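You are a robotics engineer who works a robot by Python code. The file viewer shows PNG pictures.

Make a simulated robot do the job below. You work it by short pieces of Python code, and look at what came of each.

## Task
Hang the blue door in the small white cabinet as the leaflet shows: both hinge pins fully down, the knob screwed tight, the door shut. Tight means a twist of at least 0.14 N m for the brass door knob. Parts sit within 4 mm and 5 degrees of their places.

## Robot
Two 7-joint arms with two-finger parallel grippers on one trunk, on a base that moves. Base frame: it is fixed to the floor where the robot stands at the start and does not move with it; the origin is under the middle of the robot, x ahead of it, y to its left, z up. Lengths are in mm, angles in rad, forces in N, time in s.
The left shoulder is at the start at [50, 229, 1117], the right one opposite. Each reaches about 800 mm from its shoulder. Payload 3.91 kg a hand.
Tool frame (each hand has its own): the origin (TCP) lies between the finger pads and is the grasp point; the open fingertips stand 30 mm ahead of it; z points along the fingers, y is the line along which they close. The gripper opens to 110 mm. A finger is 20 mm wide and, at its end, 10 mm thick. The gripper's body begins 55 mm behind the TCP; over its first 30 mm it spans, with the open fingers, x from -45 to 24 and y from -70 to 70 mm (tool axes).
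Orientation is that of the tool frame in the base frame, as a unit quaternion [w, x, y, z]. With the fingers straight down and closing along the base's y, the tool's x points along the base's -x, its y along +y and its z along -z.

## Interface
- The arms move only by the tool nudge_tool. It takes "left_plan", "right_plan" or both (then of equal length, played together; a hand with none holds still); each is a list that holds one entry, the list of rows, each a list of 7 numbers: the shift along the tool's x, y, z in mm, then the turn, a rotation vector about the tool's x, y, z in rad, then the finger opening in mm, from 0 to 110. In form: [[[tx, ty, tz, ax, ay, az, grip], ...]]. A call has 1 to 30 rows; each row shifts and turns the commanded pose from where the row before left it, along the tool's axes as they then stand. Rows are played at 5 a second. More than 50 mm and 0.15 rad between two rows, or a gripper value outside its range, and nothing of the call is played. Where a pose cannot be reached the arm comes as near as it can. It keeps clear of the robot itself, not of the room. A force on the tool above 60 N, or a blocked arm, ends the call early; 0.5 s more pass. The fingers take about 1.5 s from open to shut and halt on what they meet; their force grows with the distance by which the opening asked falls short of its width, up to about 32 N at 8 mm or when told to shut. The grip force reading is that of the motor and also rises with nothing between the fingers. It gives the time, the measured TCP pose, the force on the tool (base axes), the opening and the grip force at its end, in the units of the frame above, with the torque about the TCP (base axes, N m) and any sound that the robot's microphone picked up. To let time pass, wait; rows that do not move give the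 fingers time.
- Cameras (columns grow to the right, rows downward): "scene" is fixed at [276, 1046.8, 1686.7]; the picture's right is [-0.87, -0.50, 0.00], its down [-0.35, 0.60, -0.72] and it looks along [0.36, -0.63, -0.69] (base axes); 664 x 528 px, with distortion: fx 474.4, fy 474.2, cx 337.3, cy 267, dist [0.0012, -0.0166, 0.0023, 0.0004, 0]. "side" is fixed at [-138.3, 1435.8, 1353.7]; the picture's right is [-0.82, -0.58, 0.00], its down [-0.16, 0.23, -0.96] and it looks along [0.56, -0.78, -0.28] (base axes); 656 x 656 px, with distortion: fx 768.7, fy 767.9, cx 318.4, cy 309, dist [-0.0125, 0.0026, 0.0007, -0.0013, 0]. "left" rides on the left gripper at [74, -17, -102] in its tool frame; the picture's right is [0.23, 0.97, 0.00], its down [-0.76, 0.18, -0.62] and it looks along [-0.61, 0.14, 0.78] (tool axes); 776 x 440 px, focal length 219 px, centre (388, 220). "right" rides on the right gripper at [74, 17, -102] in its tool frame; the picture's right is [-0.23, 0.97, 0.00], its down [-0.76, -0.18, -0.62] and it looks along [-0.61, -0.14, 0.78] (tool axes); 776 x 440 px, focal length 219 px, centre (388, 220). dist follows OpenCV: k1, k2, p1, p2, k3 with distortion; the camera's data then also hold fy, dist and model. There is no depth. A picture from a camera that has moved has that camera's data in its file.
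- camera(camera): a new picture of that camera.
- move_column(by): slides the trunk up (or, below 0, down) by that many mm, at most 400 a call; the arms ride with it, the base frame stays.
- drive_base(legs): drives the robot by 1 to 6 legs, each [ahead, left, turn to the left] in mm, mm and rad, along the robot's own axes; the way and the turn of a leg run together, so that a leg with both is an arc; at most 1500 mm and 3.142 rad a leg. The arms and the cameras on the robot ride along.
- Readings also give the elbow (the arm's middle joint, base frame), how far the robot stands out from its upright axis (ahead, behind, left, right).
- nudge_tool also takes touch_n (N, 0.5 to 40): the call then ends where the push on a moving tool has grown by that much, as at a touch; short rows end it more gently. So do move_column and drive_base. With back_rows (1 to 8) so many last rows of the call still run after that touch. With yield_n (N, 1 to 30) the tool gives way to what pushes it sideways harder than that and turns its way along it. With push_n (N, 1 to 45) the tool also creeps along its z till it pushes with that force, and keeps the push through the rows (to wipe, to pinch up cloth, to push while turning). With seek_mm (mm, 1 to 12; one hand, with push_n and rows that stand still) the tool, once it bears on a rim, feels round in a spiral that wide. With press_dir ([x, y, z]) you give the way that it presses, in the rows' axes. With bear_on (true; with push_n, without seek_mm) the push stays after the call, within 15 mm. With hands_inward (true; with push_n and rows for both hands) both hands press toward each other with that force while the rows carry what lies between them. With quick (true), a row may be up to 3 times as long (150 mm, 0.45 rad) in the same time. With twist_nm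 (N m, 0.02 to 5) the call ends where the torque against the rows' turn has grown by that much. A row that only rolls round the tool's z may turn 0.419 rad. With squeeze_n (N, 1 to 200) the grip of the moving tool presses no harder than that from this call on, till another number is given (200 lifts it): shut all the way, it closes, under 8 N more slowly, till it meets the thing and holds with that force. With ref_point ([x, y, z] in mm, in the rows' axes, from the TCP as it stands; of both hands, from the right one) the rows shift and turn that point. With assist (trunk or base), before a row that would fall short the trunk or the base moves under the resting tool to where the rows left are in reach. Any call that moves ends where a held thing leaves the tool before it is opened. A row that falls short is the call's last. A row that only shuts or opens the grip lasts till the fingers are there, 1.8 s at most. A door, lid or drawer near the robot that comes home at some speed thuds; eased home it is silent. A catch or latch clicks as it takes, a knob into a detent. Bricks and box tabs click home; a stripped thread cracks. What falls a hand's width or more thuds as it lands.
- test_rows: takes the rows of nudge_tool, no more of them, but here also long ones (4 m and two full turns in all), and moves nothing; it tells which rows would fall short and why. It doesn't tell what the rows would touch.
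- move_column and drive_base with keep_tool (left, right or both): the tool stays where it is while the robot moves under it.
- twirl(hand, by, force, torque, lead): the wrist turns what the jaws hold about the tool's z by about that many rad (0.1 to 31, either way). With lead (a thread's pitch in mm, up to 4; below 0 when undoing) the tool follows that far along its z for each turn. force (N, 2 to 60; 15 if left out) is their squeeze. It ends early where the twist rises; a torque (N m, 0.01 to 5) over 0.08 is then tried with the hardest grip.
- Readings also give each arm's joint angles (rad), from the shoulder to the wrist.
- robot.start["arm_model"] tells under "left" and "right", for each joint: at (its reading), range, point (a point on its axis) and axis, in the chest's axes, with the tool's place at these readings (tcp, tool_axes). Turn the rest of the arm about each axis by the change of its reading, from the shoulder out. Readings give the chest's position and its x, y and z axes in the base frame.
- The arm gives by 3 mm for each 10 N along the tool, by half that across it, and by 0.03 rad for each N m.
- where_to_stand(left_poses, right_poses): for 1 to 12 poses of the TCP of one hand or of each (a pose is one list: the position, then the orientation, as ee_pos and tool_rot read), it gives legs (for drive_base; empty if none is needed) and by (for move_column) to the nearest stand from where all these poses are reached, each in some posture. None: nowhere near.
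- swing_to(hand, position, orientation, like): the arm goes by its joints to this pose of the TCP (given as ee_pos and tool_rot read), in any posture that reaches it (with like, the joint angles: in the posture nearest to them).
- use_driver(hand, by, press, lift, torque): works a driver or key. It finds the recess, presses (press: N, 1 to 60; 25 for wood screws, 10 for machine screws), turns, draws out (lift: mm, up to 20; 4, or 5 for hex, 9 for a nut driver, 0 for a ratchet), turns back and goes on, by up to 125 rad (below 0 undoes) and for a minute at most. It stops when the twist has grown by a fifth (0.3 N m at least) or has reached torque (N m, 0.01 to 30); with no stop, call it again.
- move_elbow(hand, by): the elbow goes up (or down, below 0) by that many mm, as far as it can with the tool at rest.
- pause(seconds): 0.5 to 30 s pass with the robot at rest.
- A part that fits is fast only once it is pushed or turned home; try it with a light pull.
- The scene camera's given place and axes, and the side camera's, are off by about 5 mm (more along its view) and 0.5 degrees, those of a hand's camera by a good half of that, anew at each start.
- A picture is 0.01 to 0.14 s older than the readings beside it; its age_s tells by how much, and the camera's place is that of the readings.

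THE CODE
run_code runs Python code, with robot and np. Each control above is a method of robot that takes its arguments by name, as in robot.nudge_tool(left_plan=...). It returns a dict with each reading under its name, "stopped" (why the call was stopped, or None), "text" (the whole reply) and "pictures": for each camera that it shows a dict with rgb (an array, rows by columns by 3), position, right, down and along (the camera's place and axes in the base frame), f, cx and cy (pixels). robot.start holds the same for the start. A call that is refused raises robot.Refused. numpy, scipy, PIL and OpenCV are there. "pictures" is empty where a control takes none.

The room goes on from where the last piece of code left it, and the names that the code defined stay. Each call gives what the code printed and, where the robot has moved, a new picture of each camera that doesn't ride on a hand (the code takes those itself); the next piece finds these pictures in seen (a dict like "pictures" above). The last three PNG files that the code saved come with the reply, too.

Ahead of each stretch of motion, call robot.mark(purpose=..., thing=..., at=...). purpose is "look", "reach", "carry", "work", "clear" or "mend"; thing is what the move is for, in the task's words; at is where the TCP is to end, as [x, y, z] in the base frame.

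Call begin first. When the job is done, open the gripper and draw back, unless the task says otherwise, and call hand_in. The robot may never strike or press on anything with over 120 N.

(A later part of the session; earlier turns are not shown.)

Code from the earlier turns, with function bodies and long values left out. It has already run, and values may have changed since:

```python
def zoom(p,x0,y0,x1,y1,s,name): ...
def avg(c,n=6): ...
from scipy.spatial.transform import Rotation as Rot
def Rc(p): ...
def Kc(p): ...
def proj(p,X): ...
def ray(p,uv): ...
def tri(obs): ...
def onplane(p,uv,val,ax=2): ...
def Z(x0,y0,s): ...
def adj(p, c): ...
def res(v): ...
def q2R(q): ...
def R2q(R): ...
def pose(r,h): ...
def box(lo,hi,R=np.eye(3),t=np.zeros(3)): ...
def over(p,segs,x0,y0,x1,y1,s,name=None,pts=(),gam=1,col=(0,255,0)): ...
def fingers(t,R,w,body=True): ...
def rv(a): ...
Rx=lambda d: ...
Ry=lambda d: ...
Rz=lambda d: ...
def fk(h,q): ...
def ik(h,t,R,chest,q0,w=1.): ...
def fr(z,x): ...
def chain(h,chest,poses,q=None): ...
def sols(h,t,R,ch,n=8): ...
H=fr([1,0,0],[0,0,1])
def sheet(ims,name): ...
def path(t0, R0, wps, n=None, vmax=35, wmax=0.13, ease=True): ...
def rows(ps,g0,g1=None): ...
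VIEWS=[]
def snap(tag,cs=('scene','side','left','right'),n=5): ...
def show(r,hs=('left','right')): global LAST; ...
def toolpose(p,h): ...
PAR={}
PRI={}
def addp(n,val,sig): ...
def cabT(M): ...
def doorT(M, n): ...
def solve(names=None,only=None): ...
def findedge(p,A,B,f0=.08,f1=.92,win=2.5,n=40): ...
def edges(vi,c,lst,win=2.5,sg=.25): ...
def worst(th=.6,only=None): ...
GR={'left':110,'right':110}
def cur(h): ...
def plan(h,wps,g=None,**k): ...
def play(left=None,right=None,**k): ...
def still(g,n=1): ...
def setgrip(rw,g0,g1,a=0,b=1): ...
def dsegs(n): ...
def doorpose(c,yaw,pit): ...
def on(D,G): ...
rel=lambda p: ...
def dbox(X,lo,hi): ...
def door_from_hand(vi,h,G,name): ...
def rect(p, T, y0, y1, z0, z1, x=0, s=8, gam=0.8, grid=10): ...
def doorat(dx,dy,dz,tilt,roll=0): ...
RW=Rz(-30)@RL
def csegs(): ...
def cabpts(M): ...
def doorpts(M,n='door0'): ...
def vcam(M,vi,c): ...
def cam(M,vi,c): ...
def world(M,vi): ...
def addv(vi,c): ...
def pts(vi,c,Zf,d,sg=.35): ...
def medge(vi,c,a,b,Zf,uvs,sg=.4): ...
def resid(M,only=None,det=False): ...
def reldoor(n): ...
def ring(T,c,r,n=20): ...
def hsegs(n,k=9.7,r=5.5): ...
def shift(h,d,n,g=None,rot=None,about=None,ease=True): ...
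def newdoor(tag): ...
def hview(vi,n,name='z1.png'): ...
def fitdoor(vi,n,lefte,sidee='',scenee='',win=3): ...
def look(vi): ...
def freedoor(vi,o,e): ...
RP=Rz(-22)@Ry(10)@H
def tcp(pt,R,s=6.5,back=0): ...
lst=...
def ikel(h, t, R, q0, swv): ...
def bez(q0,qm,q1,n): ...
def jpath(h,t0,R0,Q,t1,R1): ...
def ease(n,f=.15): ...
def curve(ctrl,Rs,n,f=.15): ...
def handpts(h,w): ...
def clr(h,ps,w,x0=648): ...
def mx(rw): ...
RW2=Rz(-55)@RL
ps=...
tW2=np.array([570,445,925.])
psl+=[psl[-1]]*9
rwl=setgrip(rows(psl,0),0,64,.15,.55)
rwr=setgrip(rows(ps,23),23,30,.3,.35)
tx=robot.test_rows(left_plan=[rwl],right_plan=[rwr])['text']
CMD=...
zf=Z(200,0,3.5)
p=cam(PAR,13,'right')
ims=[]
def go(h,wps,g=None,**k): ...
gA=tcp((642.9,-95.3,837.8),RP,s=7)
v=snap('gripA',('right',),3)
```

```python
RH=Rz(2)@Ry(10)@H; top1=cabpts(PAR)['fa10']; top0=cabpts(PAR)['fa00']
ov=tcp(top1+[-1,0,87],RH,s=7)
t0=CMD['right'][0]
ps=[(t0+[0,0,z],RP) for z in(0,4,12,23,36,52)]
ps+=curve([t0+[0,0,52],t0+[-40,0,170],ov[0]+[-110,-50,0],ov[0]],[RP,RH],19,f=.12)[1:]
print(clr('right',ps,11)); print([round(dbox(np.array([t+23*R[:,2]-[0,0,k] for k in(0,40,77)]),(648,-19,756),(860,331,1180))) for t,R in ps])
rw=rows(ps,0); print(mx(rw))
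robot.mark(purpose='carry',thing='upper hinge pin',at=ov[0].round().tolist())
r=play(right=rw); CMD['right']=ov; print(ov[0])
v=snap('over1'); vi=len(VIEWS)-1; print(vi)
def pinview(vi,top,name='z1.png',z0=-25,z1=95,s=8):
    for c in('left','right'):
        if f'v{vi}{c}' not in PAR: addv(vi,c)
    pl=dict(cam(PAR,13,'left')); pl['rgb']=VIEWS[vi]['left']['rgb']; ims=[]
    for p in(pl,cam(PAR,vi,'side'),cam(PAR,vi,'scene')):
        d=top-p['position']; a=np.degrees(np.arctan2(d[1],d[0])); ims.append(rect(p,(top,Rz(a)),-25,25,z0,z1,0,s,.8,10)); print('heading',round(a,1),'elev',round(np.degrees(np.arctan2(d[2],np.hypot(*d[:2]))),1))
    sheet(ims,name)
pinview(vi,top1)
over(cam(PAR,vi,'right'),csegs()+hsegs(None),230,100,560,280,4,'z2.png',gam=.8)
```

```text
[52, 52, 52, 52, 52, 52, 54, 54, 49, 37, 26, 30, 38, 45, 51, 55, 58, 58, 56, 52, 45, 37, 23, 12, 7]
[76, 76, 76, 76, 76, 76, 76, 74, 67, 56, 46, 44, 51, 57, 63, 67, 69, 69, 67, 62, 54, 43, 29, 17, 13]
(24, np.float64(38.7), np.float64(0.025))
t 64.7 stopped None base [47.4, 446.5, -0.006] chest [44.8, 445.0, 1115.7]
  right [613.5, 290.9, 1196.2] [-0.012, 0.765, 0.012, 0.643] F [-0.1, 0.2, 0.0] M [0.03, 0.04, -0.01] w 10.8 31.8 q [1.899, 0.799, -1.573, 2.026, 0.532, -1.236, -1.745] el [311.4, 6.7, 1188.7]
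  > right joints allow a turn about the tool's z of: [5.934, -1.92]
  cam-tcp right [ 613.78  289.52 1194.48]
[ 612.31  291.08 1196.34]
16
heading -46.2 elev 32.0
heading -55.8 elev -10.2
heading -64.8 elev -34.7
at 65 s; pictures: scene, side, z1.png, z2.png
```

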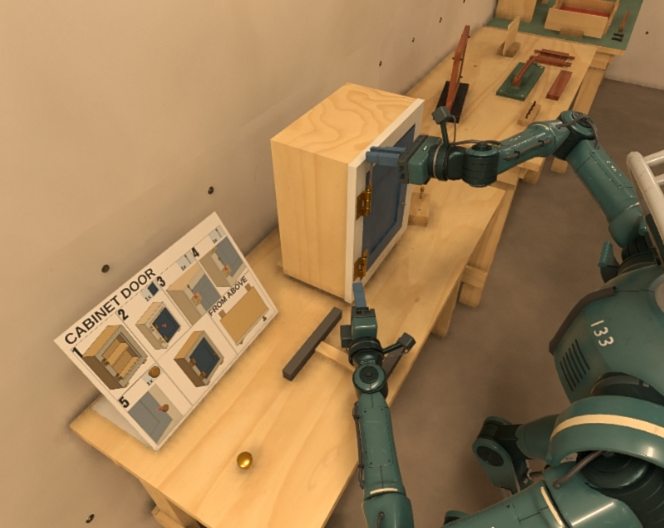

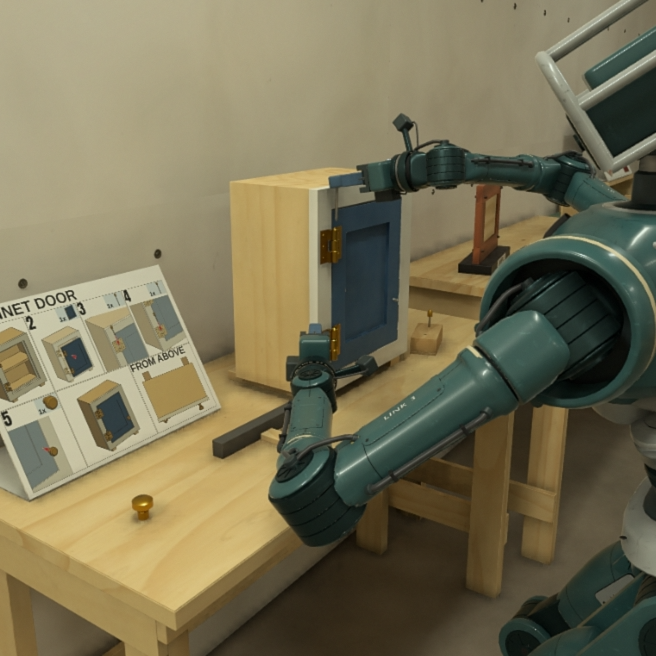

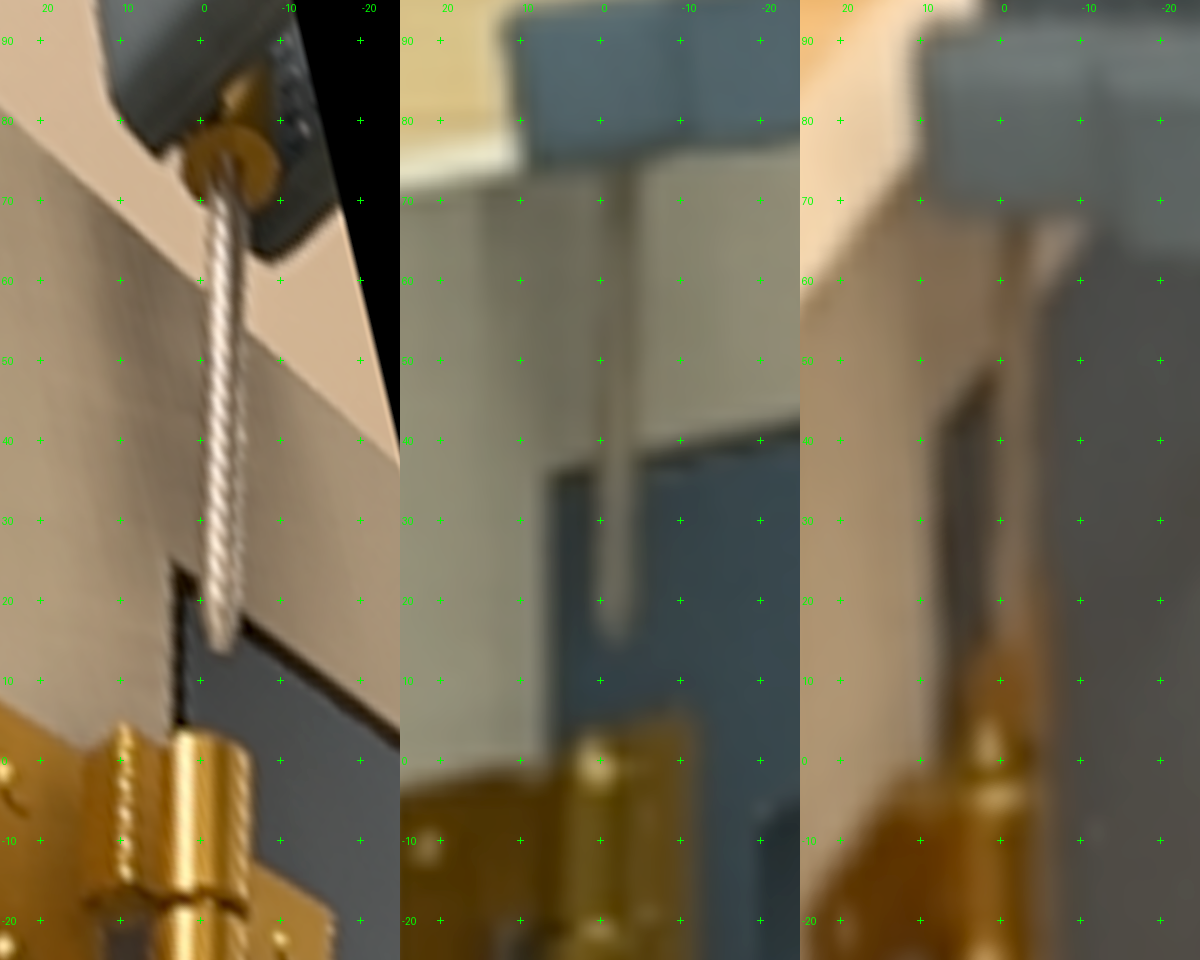

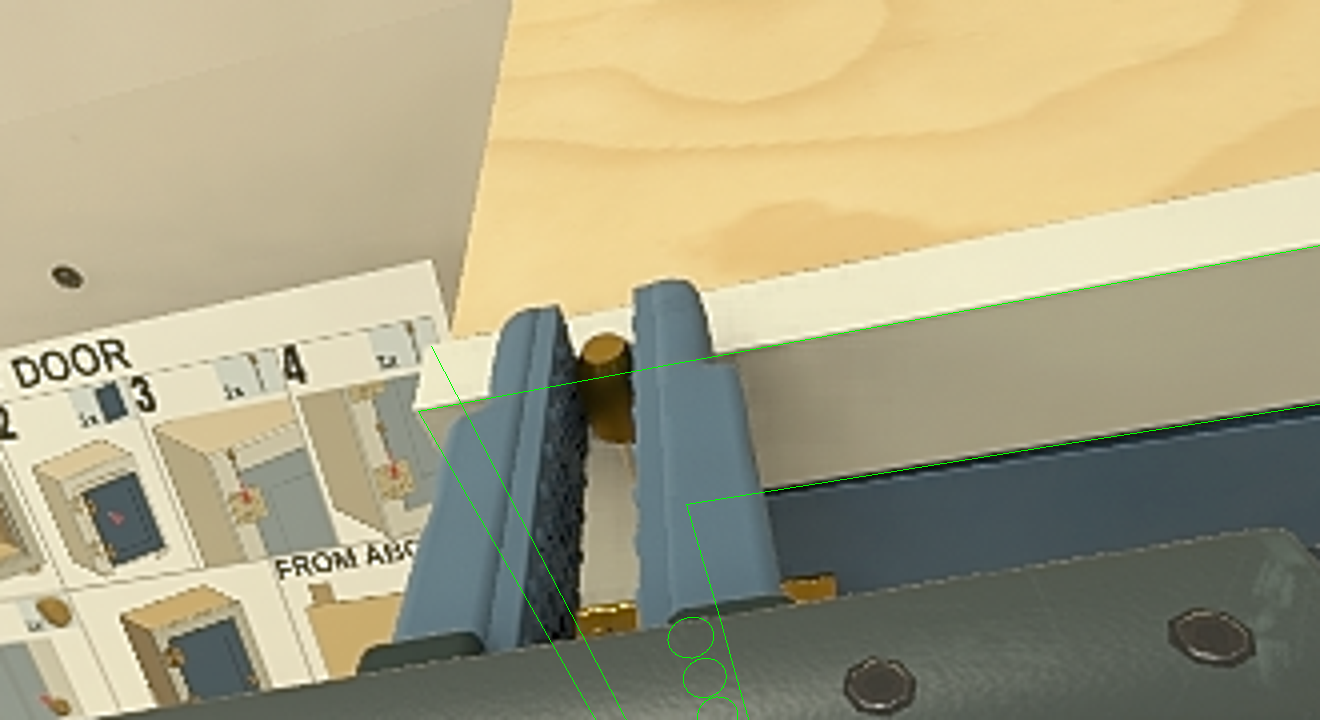

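```python
zf=Z(230,100,4)
pts(16,'right',zf,{'cTL':(415,410)},.5)
edges(16,'right','cTL cTR .17 .42,cTLb cTRb .17 .42,oTL oTR .06 .38,cTL cBL .003 .025',win=2.5,sg=.4)
pts(16,'right',zf,{'leafTR':(431,259)},.5)
solve(['v16right'],only=[16]); worst(.5,[16])
t,R=toolpose(vcam(PAR,16,'right'),'right'); print(t,t+23*R[:,2]-top1,np.degrees(Rot.from_matrix(R@RH.T).as_rotvec()))
p=cam(PAR,16,'right'); print('head top',onplane(p,zf(603,350),top1[2]+75+17)-top1)
print('leaf corner',onplane(p,zf(835,574),646.0,0),doorpts(PAR,'door12')['di1+'])
```

```text
v16right [ 1.14  0.05 -0.7  -0.06 -0.04 -0.03] +- [0.51 0.39 0.97 0.12 0.12 0.11]
rms 0.5281515645754482
(16, 'right', 'leafTR') [-0.52  0.28]
[ 613.18  288.42 1194.63] [-0.14 -2.67 85.22] [ 0.16  0.17 -0.05]
head top [-3.53 -3.42 92.  ]
leaf corner [ 646.    255.45 1107.49] [ 646.03  255.71 1105.06]
at 65 s; pictures: none, as the robot has not moved
```

```python
robot.mark(purpose='work',thing='upper hinge pin (push it down)',at=[613,292,1120])
t0=CMD['right'][0]; tip=top1+[0,-2.6,14.5]; Q=Ry(.6); RH1=Q@RH
t1=tip+Q@(t0-tip)+[0,2.6,-7]
rw=go('right',[(t1,RH1)],n=2,ease=False)+go('right',[(t1-[0,0,16],RH1)],n=6,ease=False)+go('right',[(t1-[0,0,64],RH1)],n=12,ease=False)+go('right',[(t1-[0,0,69],RH1)],n=4,ease=False)+still(0,3)
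r=play(right=rw,touch_n=9)
v=snap('pin1'); vi=len(VIEWS)-1; print(vi)
pinview(vi,top1,z0=-70,z1=50)
```

```text
t 69.2 stopped stopped in row 20 (right hand): the force on the tool changed by as much as was asked; the commanded pose now lies on the row's line, as far along as the tool got base [47.4, 446.5, -0.006] chest [44.2, 444.9, 1116.1]
  right [614.9, 293.5, 1134.4] [-0.011, 0.767, 0.014, 0.641] F [1.7, -0.2, -1.0] M [-0.03, -0.04, 0.01] w 10.8 32.1 q [1.773, 0.806, -1.627, 2.075, 0.361, -1.239, -1.648] el [315.9, 6.1, 1161.0]
  > right joints allow a turn about the tool's z of: [5.76, -2.094]
  > stopped in row 20 (right hand): the force on the tool changed by as much as was asked; the commanded pose now lies on the row's line, as far along as the tool got
  cam-tcp right [ 615.12  293.39 1134.55]
17
heading -46.2 elev 32.0
heading -55.8 elev -10.2
heading -64.8 elev -34.7
at 69 s; pictures: scene, side, z1.png
```

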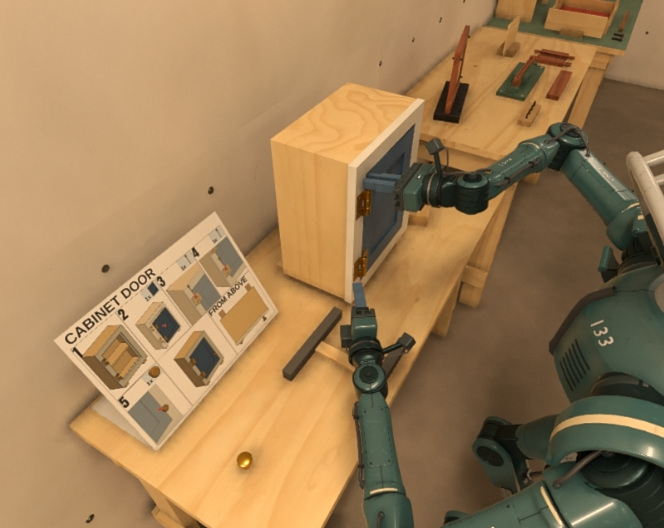

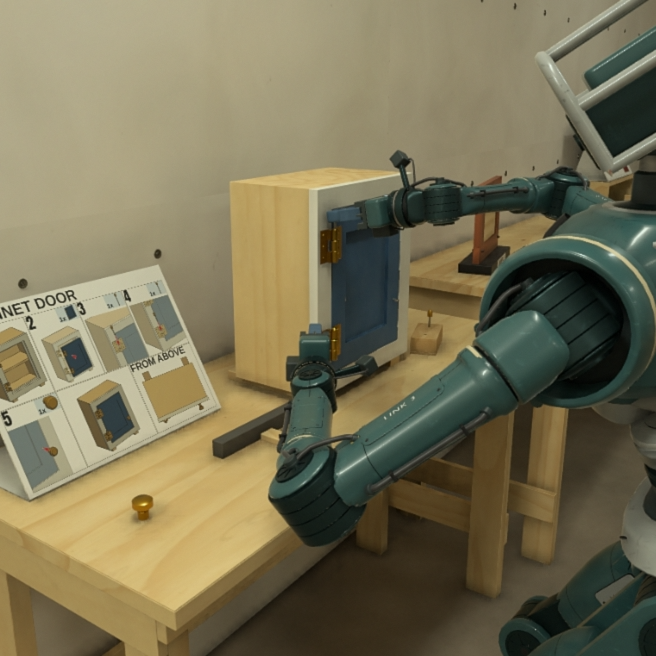

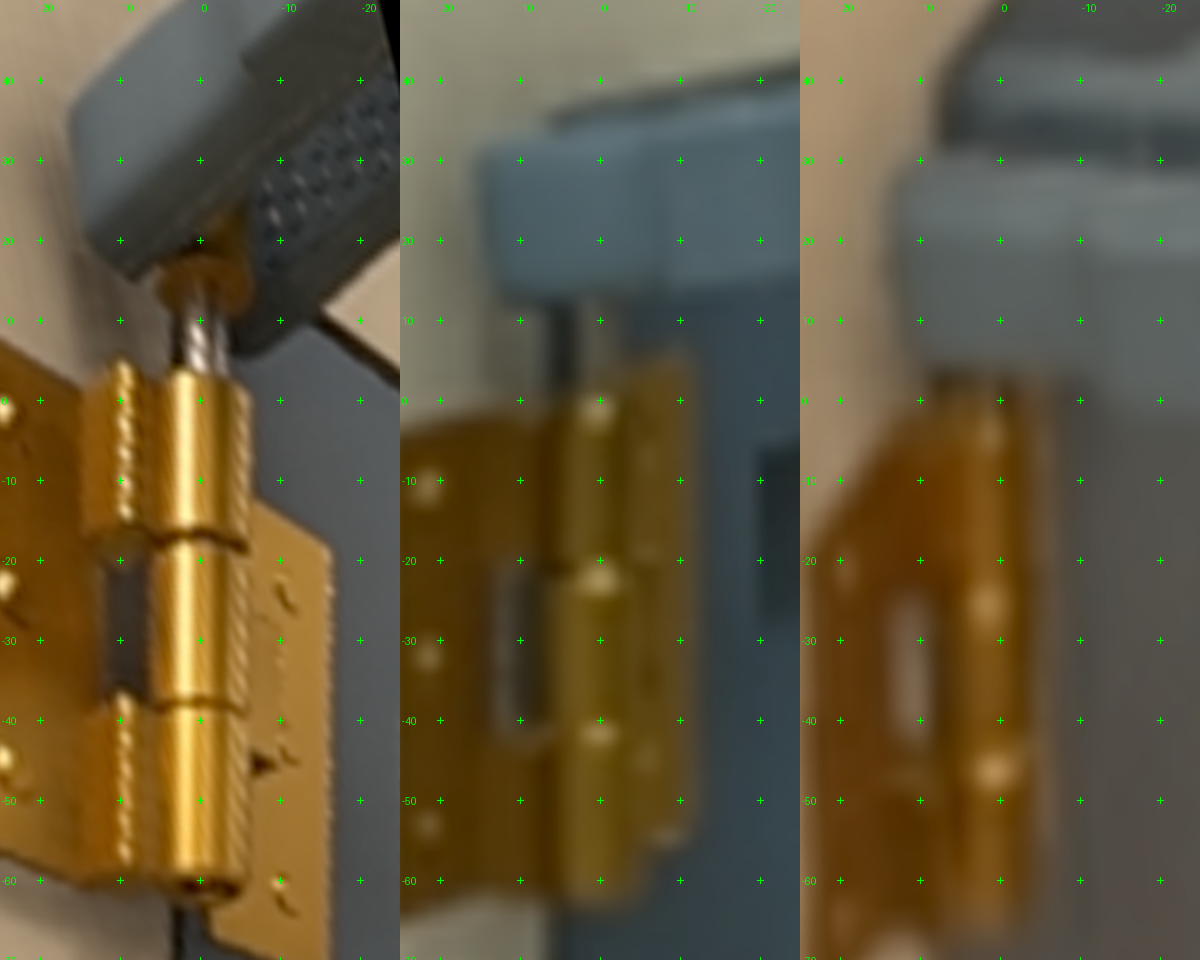

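```python
CMD['right']=(np.array([613.8,292.5,1134.7]),RH1)
r=play(right=go('right',[(CMD['right'][0]-[0,0,16],RH1)],n=10,ease=False)+still(0,4),touch_n=24)
v=snap('pin1b'); vi=len(VIEWS)-1; print(vi)
pinview(vi,top1,z0=-70,z1=40)
sheet([over(VIEWS[k]['right'],[],350,160,430,270,5,gam=.8) for k in(16,17,vi)],'z2.png')
```

```text
t 72.2 stopped None base [47.4, 446.5, -0.006] chest [44.2, 444.9, 1116.1]
  right [615.3, 292.4, 1121.1] [-0.011, 0.767, 0.011, 0.641] F [3.9, -0.4, 1.1] M [-0.04, -0.08, -0.02] w 10.8 32.1 q [1.744, 0.806, -1.635, 2.08, 0.323, -1.241, -1.623] el [319.3, 7.6, 1153.2]
  > right joints allow a turn about the tool's z of: [5.76, -2.094]
  cam-tcp right [ 615.28  293.01 1120.82]
18
heading -46.2 elev 32.0
heading -55.8 elev -10.2
heading -64.8 elev -34.7
at 72 s; pictures: scene, side, z1.png, z2.png
```

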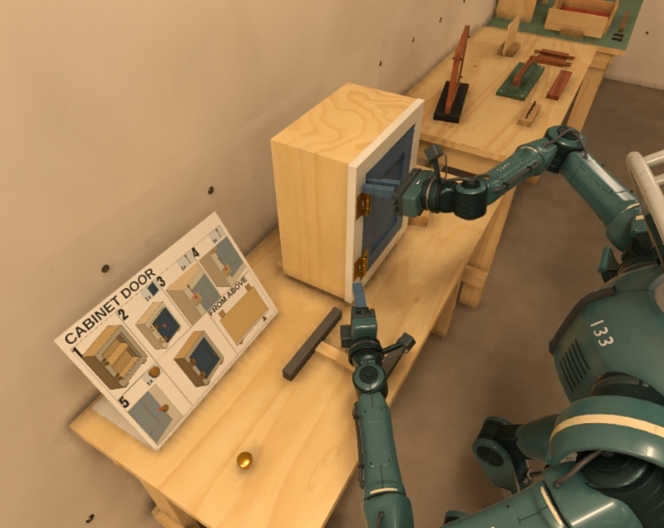

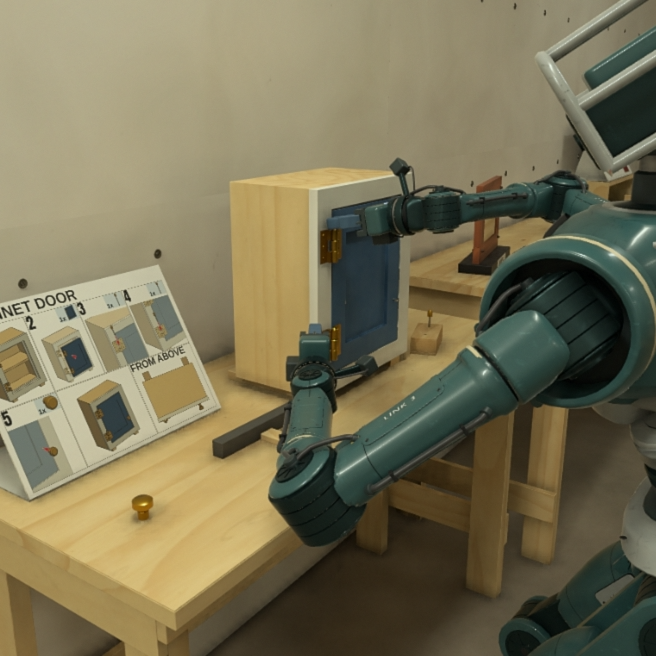

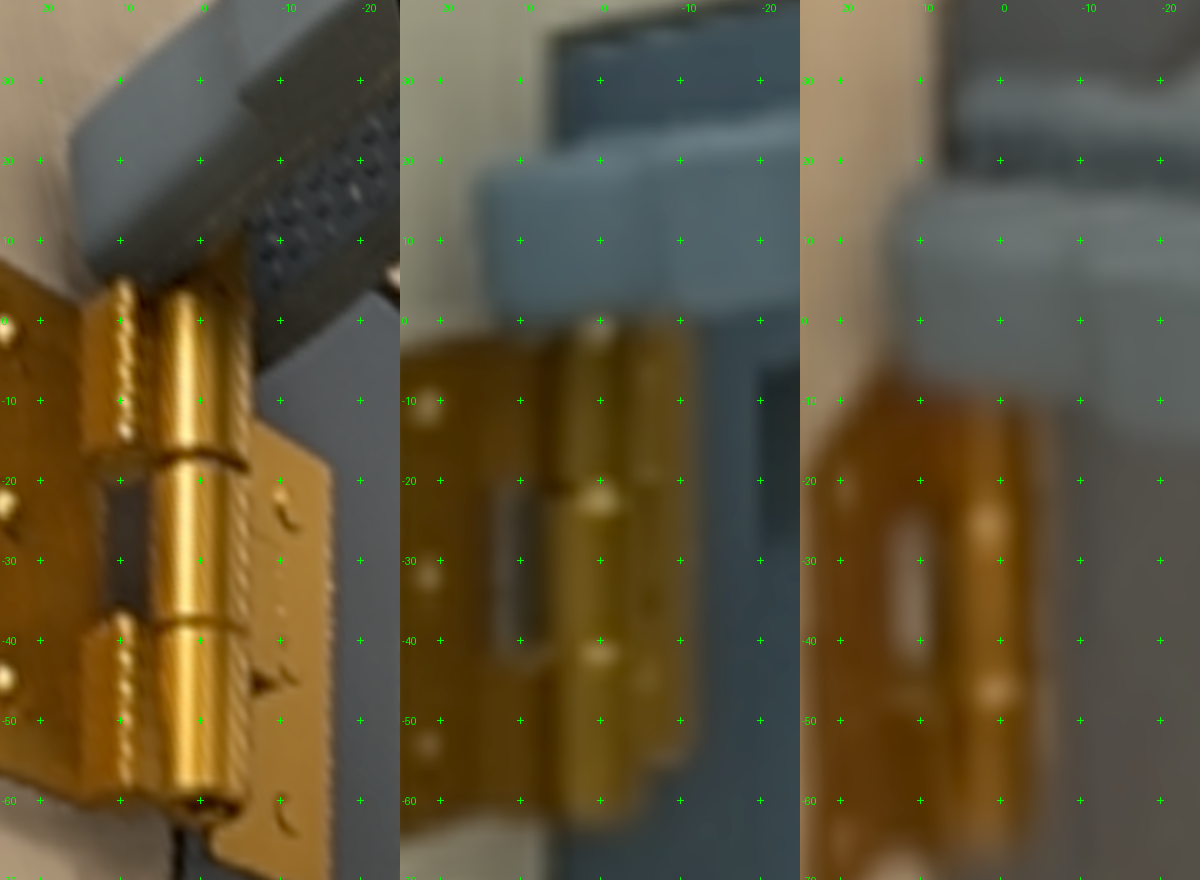

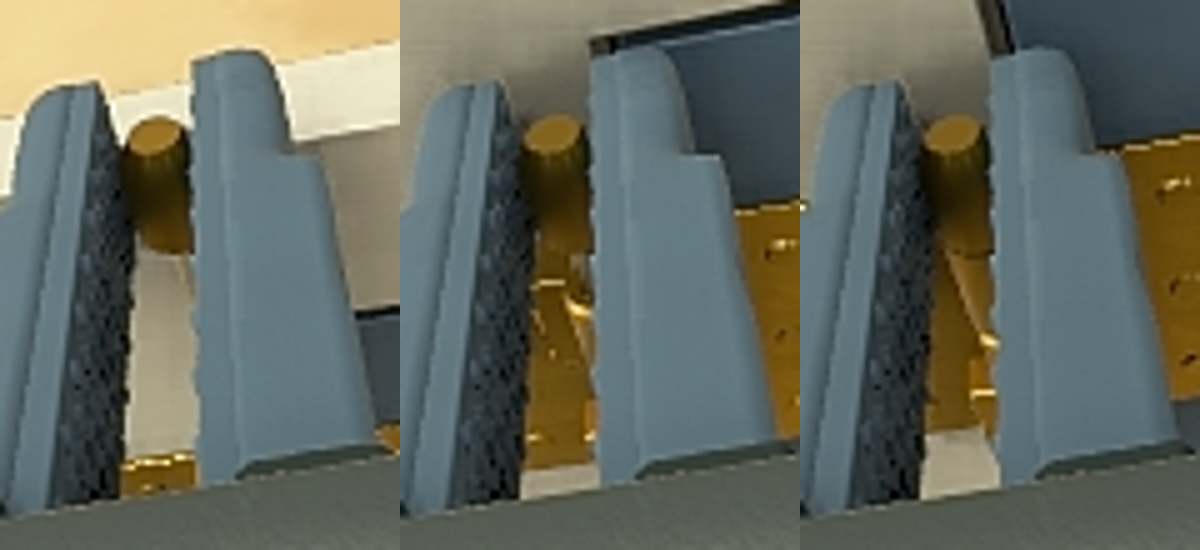

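```python
r=play(right=go('right',[(CMD['right'][0]+[.6,0,-3.5],RH1)],n=4,ease=False)+still(0,4),touch_n=24)
v=snap('pin1c',('left','right','side','scene'),4); vi=len(VIEWS)-1; print(vi)
pinview(vi,top1,z0=-30,z1=30)
sheet([over(VIEWS[k]['right'],[],350,160,430,270,5,gam=.8) for k in(18,vi)],'z2.png')
```

```text
t 74.0 stopped None base [47.4, 446.5, -0.006] chest [43.7, 444.8, 1116.1]
  right [615.2, 292.4, 1120.9] [-0.012, 0.765, 0.012, 0.643] F [1.6, -1.3, 7.3] M [-0.03, -0.08, -0.04] w 10.8 32.7 q [1.74, 0.805, -1.635, 2.08, 0.312, -1.243, -1.62] el [318.9, 8.5, 1156.3]
  > right joints allow a turn about the tool's z of: [5.76, -2.094]
  cam-tcp right [ 616.18  292.58 1120.73]
19
heading -46.2 elev 32.0
heading -55.8 elev -10.2
heading -64.8 elev -34.7
at 74 s; pictures: scene, side, z1.png, z2.png
```

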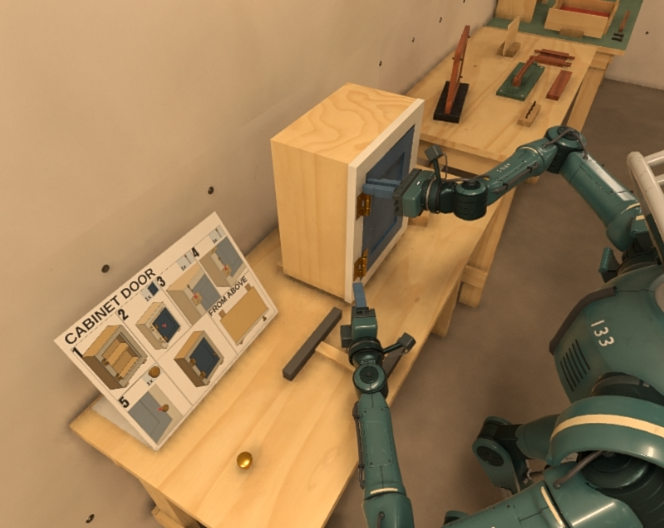

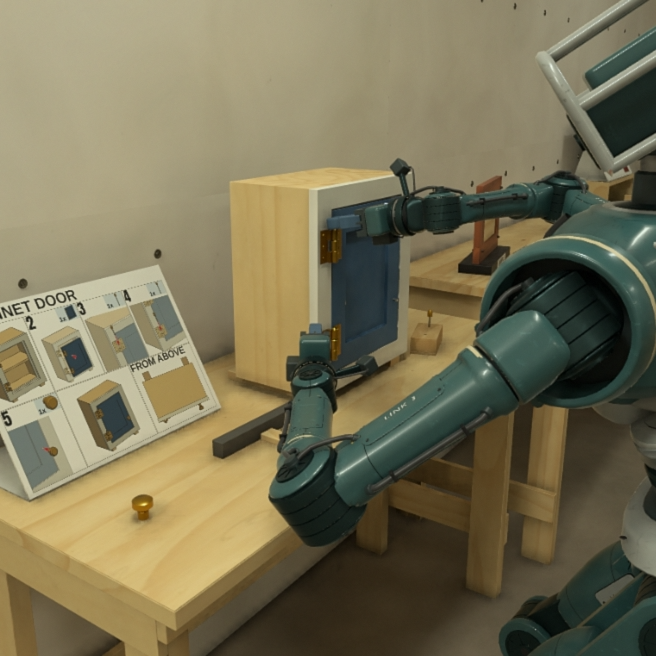

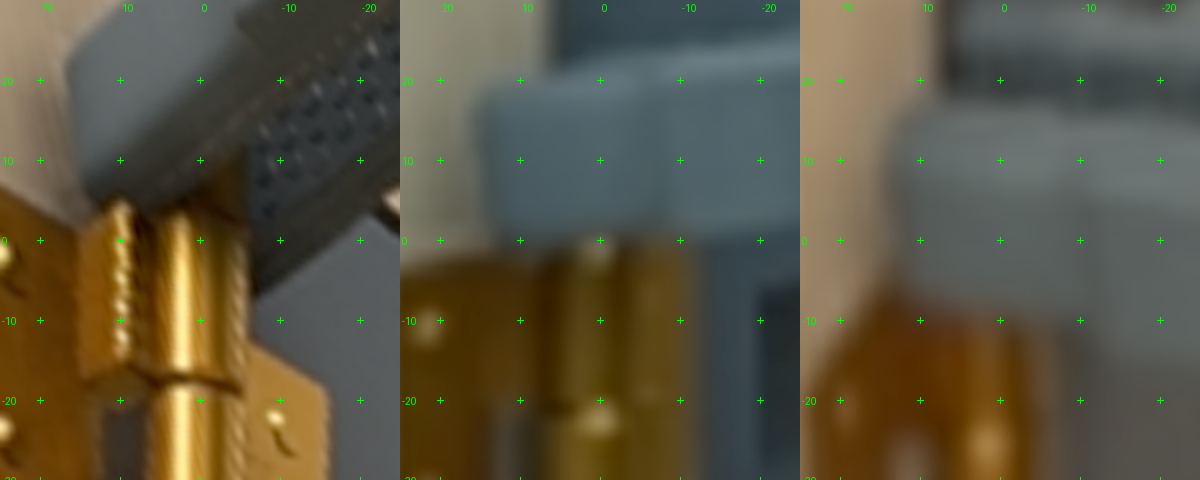

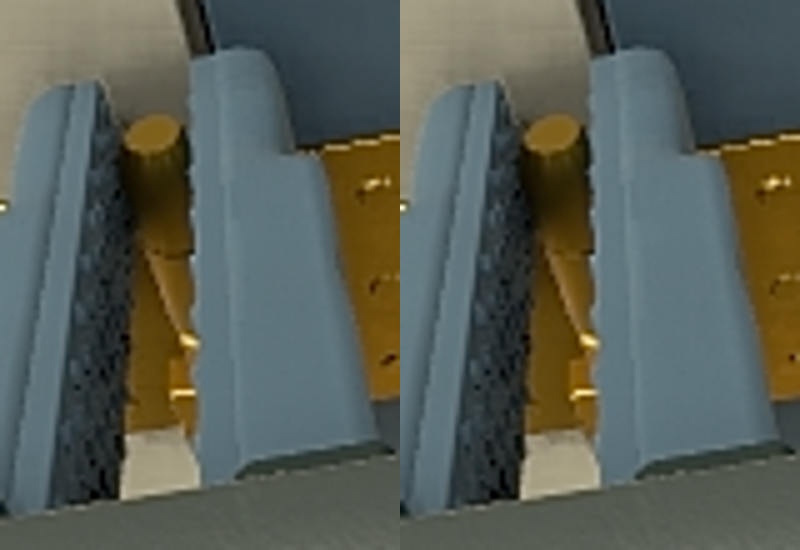

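```python
CMD['right']=(np.array([613.7,293.7,1119.8]),RH1)
robot.mark(purpose='clear',thing='upper hinge pin',at=[570,280,1120])
r=play(right=go('right',[(CMD['right'][0]+[0,0,2.4],RH1)],n=1,ease=False)+still(30,1))
gB=np.array([663.6,-152.1,837.8]); preB=tcp(gB,RP,s=7,back=35)
t0=CMD['right'][0]
ps=curve([t0,t0+[-110,0,12],preB[0]-110*RP[:,2],preB[0]],[RH1,RP],20)
print(clr('right',ps,30),mx(rows(ps,30)))
robot.mark(purpose='reach',thing='second hinge pin',at=tcp(gB,RP,s=7)[0].round().tolist())
r=play(right=rows(ps,30)); CMD['right']=preB; print(preB[0])
v=snap('preB'); vi=len(VIEWS)-1; print(vi)
pinview(vi,top1,z0=-70,z1=30)
over(cam(PAR,vi,'right'),csegs(),250,80,520,260,5,'z2.png',gam=.8,pts=[PAR['P_'+k] for k in('pinB','pinAbase','pinBbase')])
```

```text
t 75.0 stopped None base [47.4, 446.5, -0.006] chest [43.9, 444.8, 1116.1]
  right [614.6, 295.2, 1118.3] [-0.01, 0.768, 0.012, 0.64] F [0.0, 1.0, 0.1] M [0.02, -0.03, -0.02] w 30.0 0.1 q [1.74, 0.801, -1.639, 2.082, 0.316, -1.248, -1.621] el [319.4, 7.9, 1152.6]
  > right joints allow a turn about the tool's z of: [5.76, -2.094]
  cam-tcp right [ 615.54  295.53 1116.63]
[2, 5, 15, 29, 43, 55, 64, 71, 76, 79, 79, 77, 73, 67, 59, 58, 68, 81, 85, 79, 77] (20, np.float64(43.0), np.float64(0.025))
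t 79.4 stopped None base [47.4, 446.5, -0.006] chest [44.0, 444.8, 1116.1]
  right [613.2, -130.4, 844.7] [0.121, 0.749, -0.146, 0.634] F [-0.6, 0.2, -0.2] M [0.01, -0.02, -0.01] w 30.0 0.0 q [1.23, 1.222, -1.944, 1.337, -0.695, -0.693, -0.602] el [208.6, -66.4, 1068.3]
  > right joints allow a turn about the tool's z of: [6.283, -2.618]
  cam-tcp right [ 612.67 -129.92  842.12]
[ 610.64 -130.7   847.87]
20
heading -46.2 elev 32.0
heading -55.8 elev -10.2
heading -64.8 elev -34.7
at 79 s; pictures: scene, side, z1.png, z2.png
```

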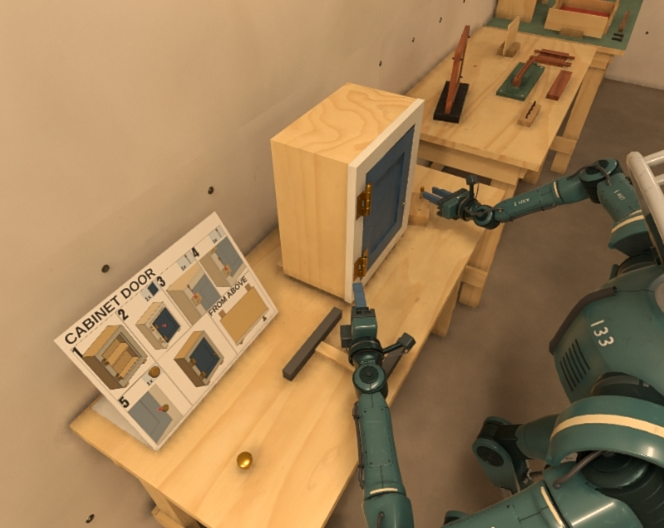

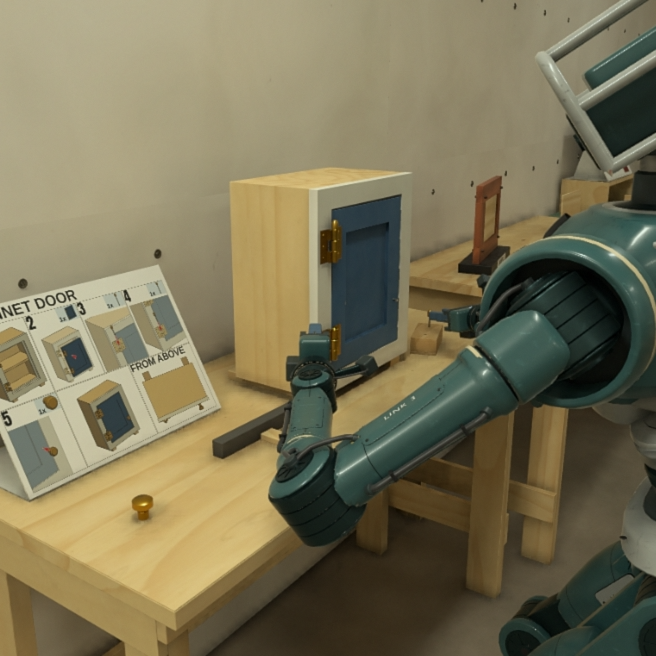

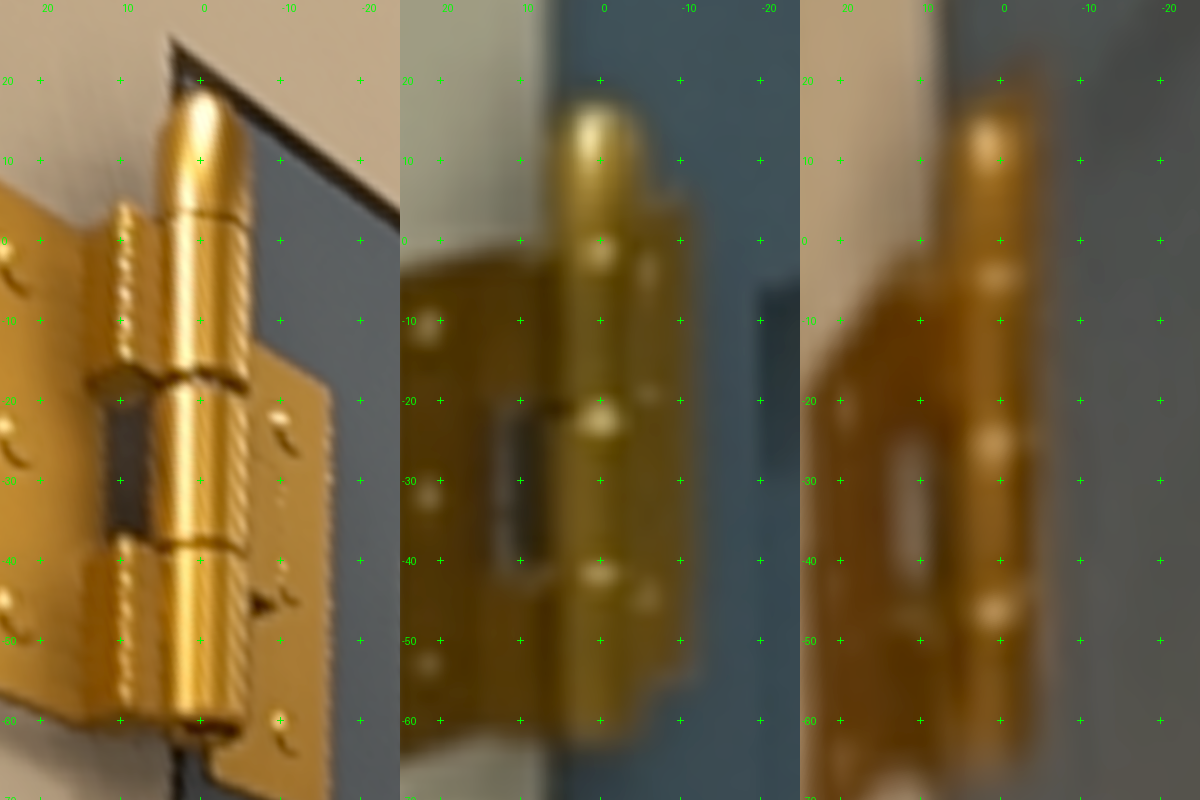

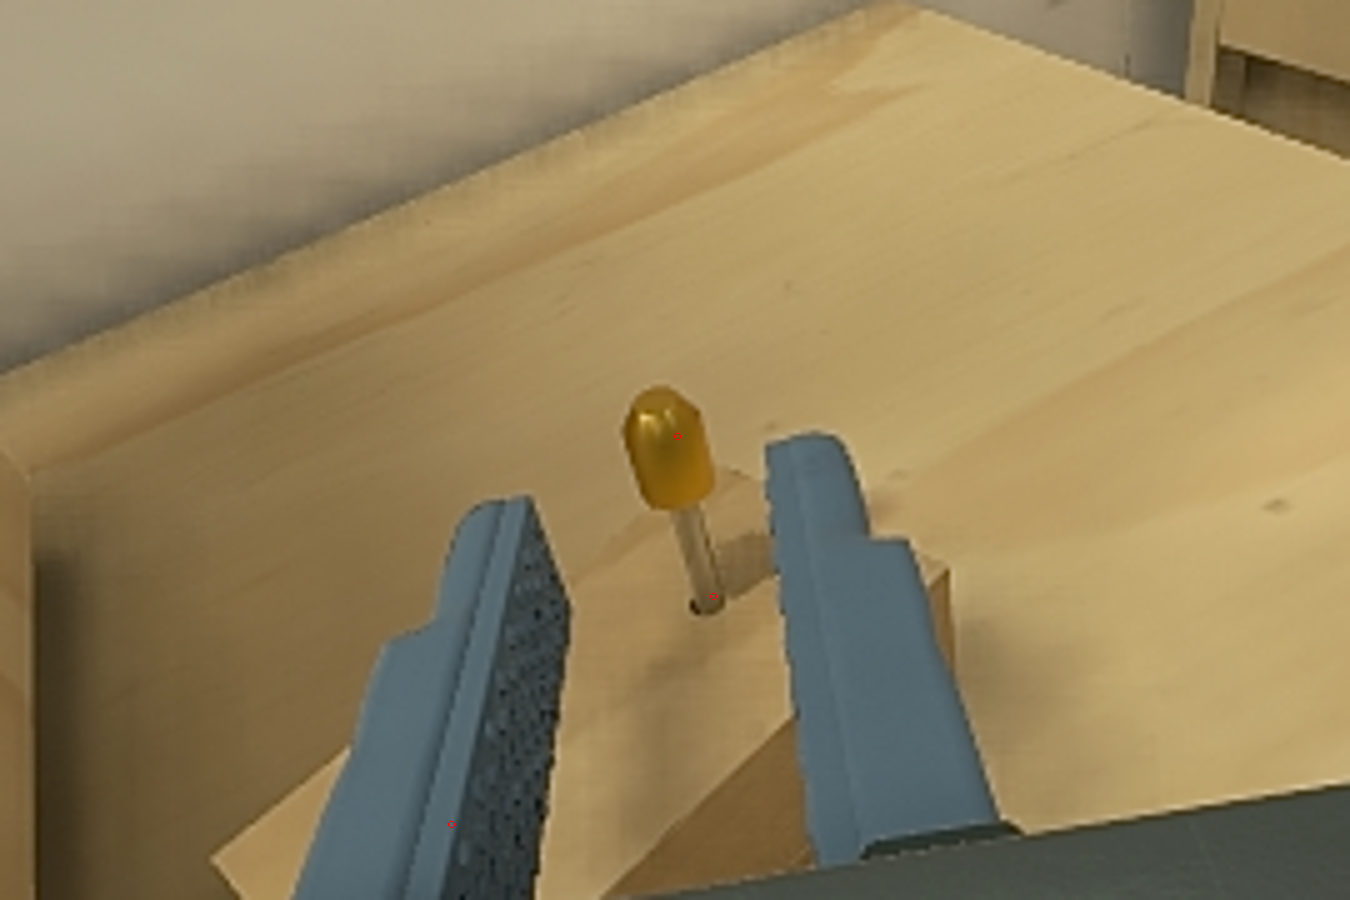

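```python
zf=Z(250,80,5)
pts(20,'right',zf,{'pinB':(669,449),'pinBbase':(707,605)},.4)
PRI['v20right']=(PAR['v13right'].copy(),np.array([.8,.8,.8,.1,.1,.1]))
solve(['v20right'],only=[20]); t,R=toolpose(vcam(PAR,20,'right'),'right'); print(t,np.degrees(Rot.from_matrix(R@RP.T).as_rotvec()))
CMD['right']=(t,RP)
r=play(right=go('right',[tcp((663.5,-152.2,838.0),RP,s=7)],n=5)+still(30,1))
v=snap('atB',('right',),3)
r=play(right=still(0,2))
v=snap('gripB',('right',),3)
sheet([over(VIEWS[k]['right'],[],340,150,430,260,5,gam=.8) for k in(-2,-1,15)],'z1.png')
pinview(20,top0,'z2.png',z0=-70,z1=20)
```

```text
v20right [ 1.12 -1.25 -2.39  0.01  0.02  0.03] +- [0.37 0.39 0.77 0.1  0.09 0.1 ]
rms 0.4081003150688559
[ 611.39 -131.25  844.43] [ 0.08 -0.29  0.05]
t 80.7 stopped None base [47.4, 446.5, -0.006] chest [44.0, 444.8, 1116.1]
  right [641.9, -143.1, 841.3] [0.12, 0.75, -0.145, 0.634] F [-0.2, 0.0, -0.8] M [0.06, 0.03, -0.02] w 30.0 0.1 q [1.216, 1.129, -1.918, 1.161, -0.726, -0.613, -0.536] el [233.3, -55.3, 1057.8]
  > right joints allow a turn about the tool's z of: [6.283, -2.618]
  cam-tcp right [ 642.22 -142.41  841.53]
t 81.7 stopped None base [47.4, 446.5, -0.006] chest [44.0, 444.9, 1116.1]
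  right [643.2, -142.0, 841.6] [0.123, 0.749, -0.149, 0.634] F [-0.3, -0.4, -0.2] M [0.02, 0.0, 0.01] w 10.7 32.3 q [1.218, 1.126, -1.918, 1.162, -0.705, -0.62, -0.552] el [236.7, -53.1, 1056.7]
  > right joints allow a turn about the tool's z of: [6.283, -2.618]
  cam-tcp right [ 642.62 -140.98  839.94]
heading -46.2 elev -5.3
heading -55.8 elev -17.6
heading -64.8 elev -42.6
at 82 s; pictures: scene, side, z1.png, z2.png
```

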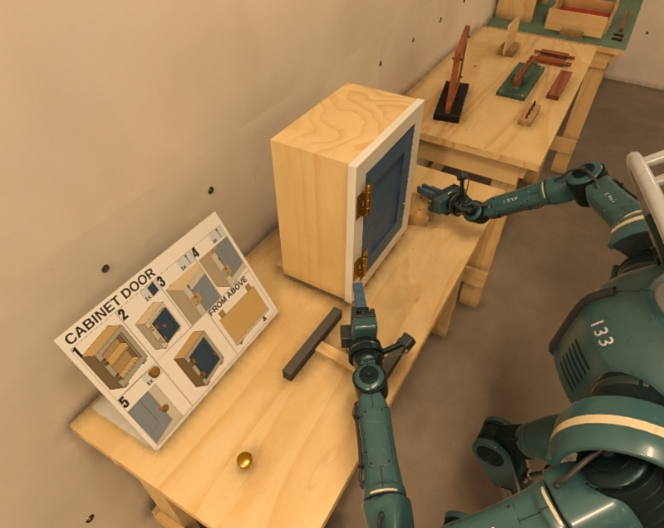

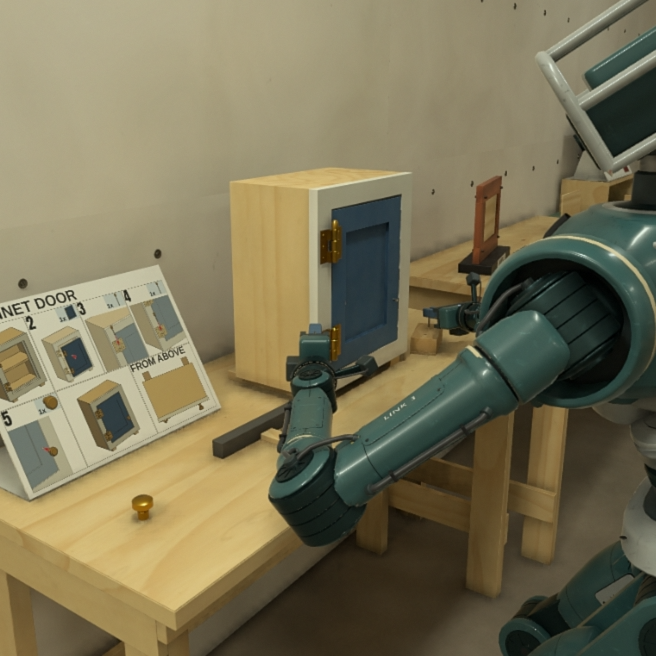

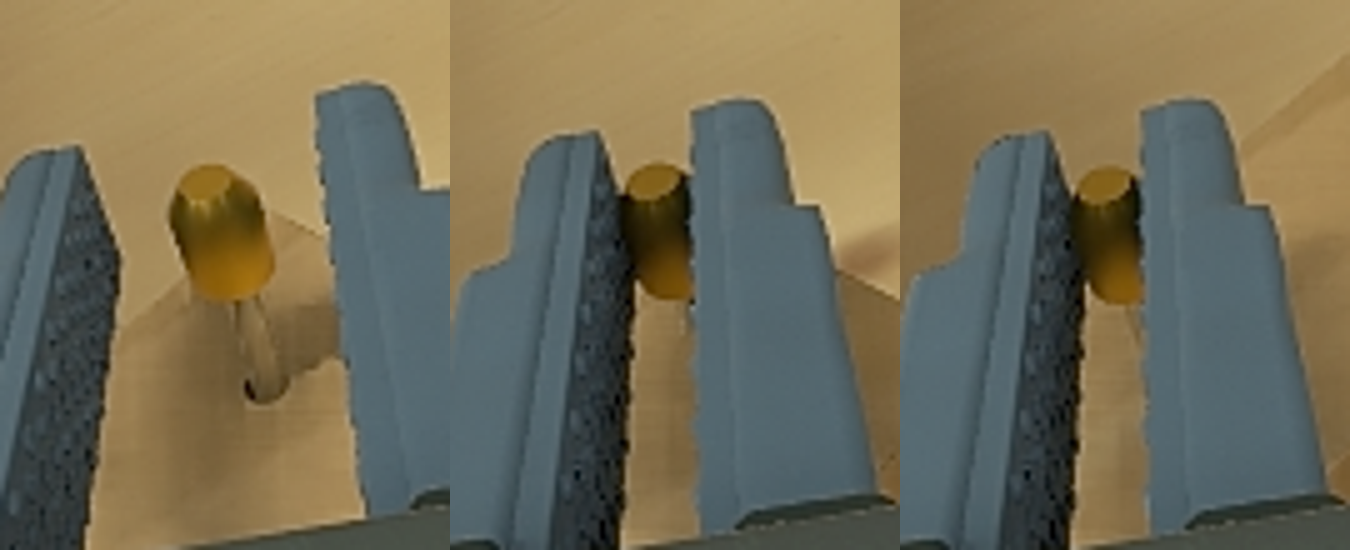

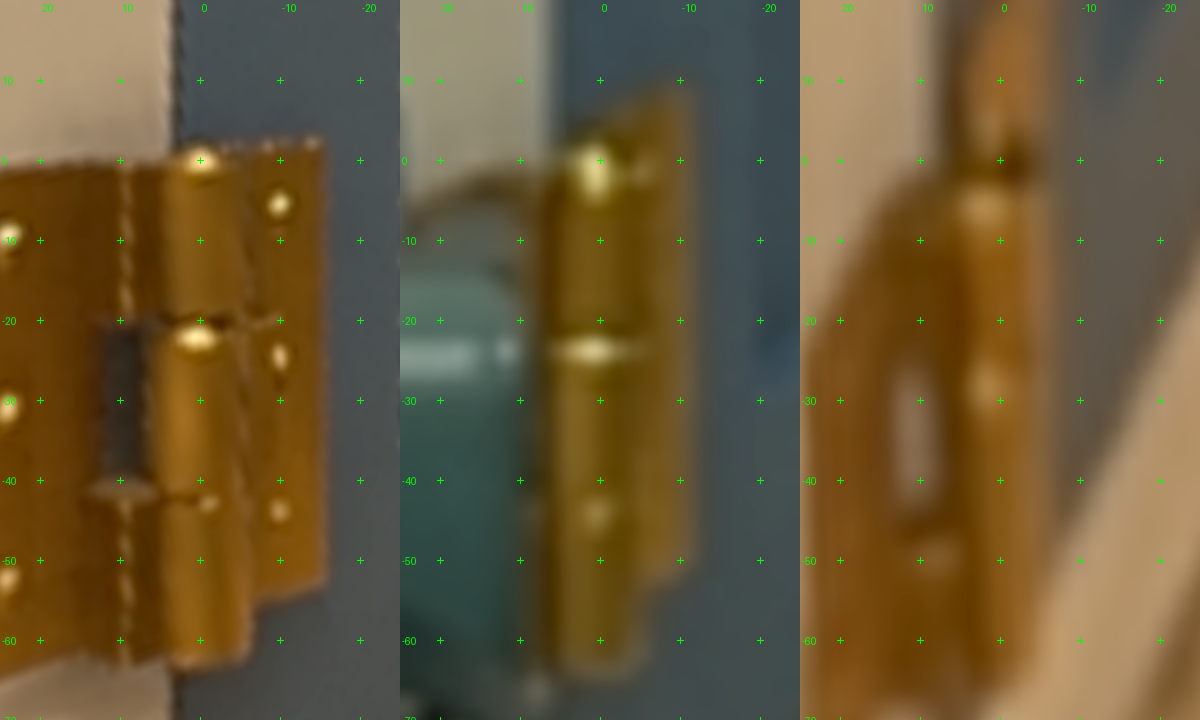

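```python
ov=tcp(top0+[-1,1.5,85],RH1,s=7)
t0=CMD['right'][0]
ps=[(t0+[0,0,z],RP) for z in(0,4,12,23,35,48)]
ps+=curve([t0+[0,0,48],t0+[-100,10,115],ov[0]+[-120,-50,0],ov[0]],[RP,RH1],19,f=.12)[1:]
print(clr('right',ps,11)); print([round(dbox(np.array([t+23*R[:,2]-[0,0,k] for k in(0,40,72)]),(648,-19,756),(860,331,1180))) for t,R in ps])
rw=rows(ps,0); print(mx(rw))
assert min(clr('right',ps,11)[:-3])>15
robot.mark(purpose='carry',thing='lower hinge pin',at=ov[0].round().tolist())
r=play(right=rw); CMD['right']=ov; print(ov[0])
v=snap('over0'); vi=len(VIEWS)-1; print(vi)
pinview(vi,top0)
w=cabpts(PAR); w.update(doorpts(PAR,'door12'))
over(cam(PAR,vi,'right'),csegs()+hsegs(None),200,0,560,280,4,'z2.png',gam=.8,pts=[w[k] for k in w if k[:2] in('di','do','ds','ft','fs','fl')])
```

```text
[64, 64, 64, 64, 64, 64, 66, 71, 78, 84, 66, 52, 52, 61, 67, 71, 72, 71, 67, 61, 51, 38, 22, 8, 4]
[133, 133, 133, 133, 133, 133, 133, 128, 117, 102, 86, 72, 67, 73, 79, 82, 83, 82, 78, 70, 60, 47, 31, 18, 13]
(24, np.float64(37.3), np.float64(0.025))
t 86.9 stopped None base [47.4, 446.5, -0.006] chest [44.0, 444.9, 1115.9]
  right [614.0, 293.8, 1007.3] [-0.012, 0.769, 0.012, 0.639] F [0.4, 0.3, -0.3] M [-0.04, 0.01, 0.01] w 10.7 31.7 q [1.55, 0.784, -1.806, 2.063, -0.012, -1.232, -1.405] el [324.8, 9.0, 1106.8]
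  > right joints allow a turn about the tool's z of: [5.411, -2.269]
  cam-tcp right [ 613.74  292.79 1004.64]
[ 612.35  292.58 1005.28]
23
heading -46.2 elev -5.3
heading -55.8 elev -17.6
heading -64.8 elev -42.6
at 87 s; pictures: scene, side, z1.png, z2.png
```

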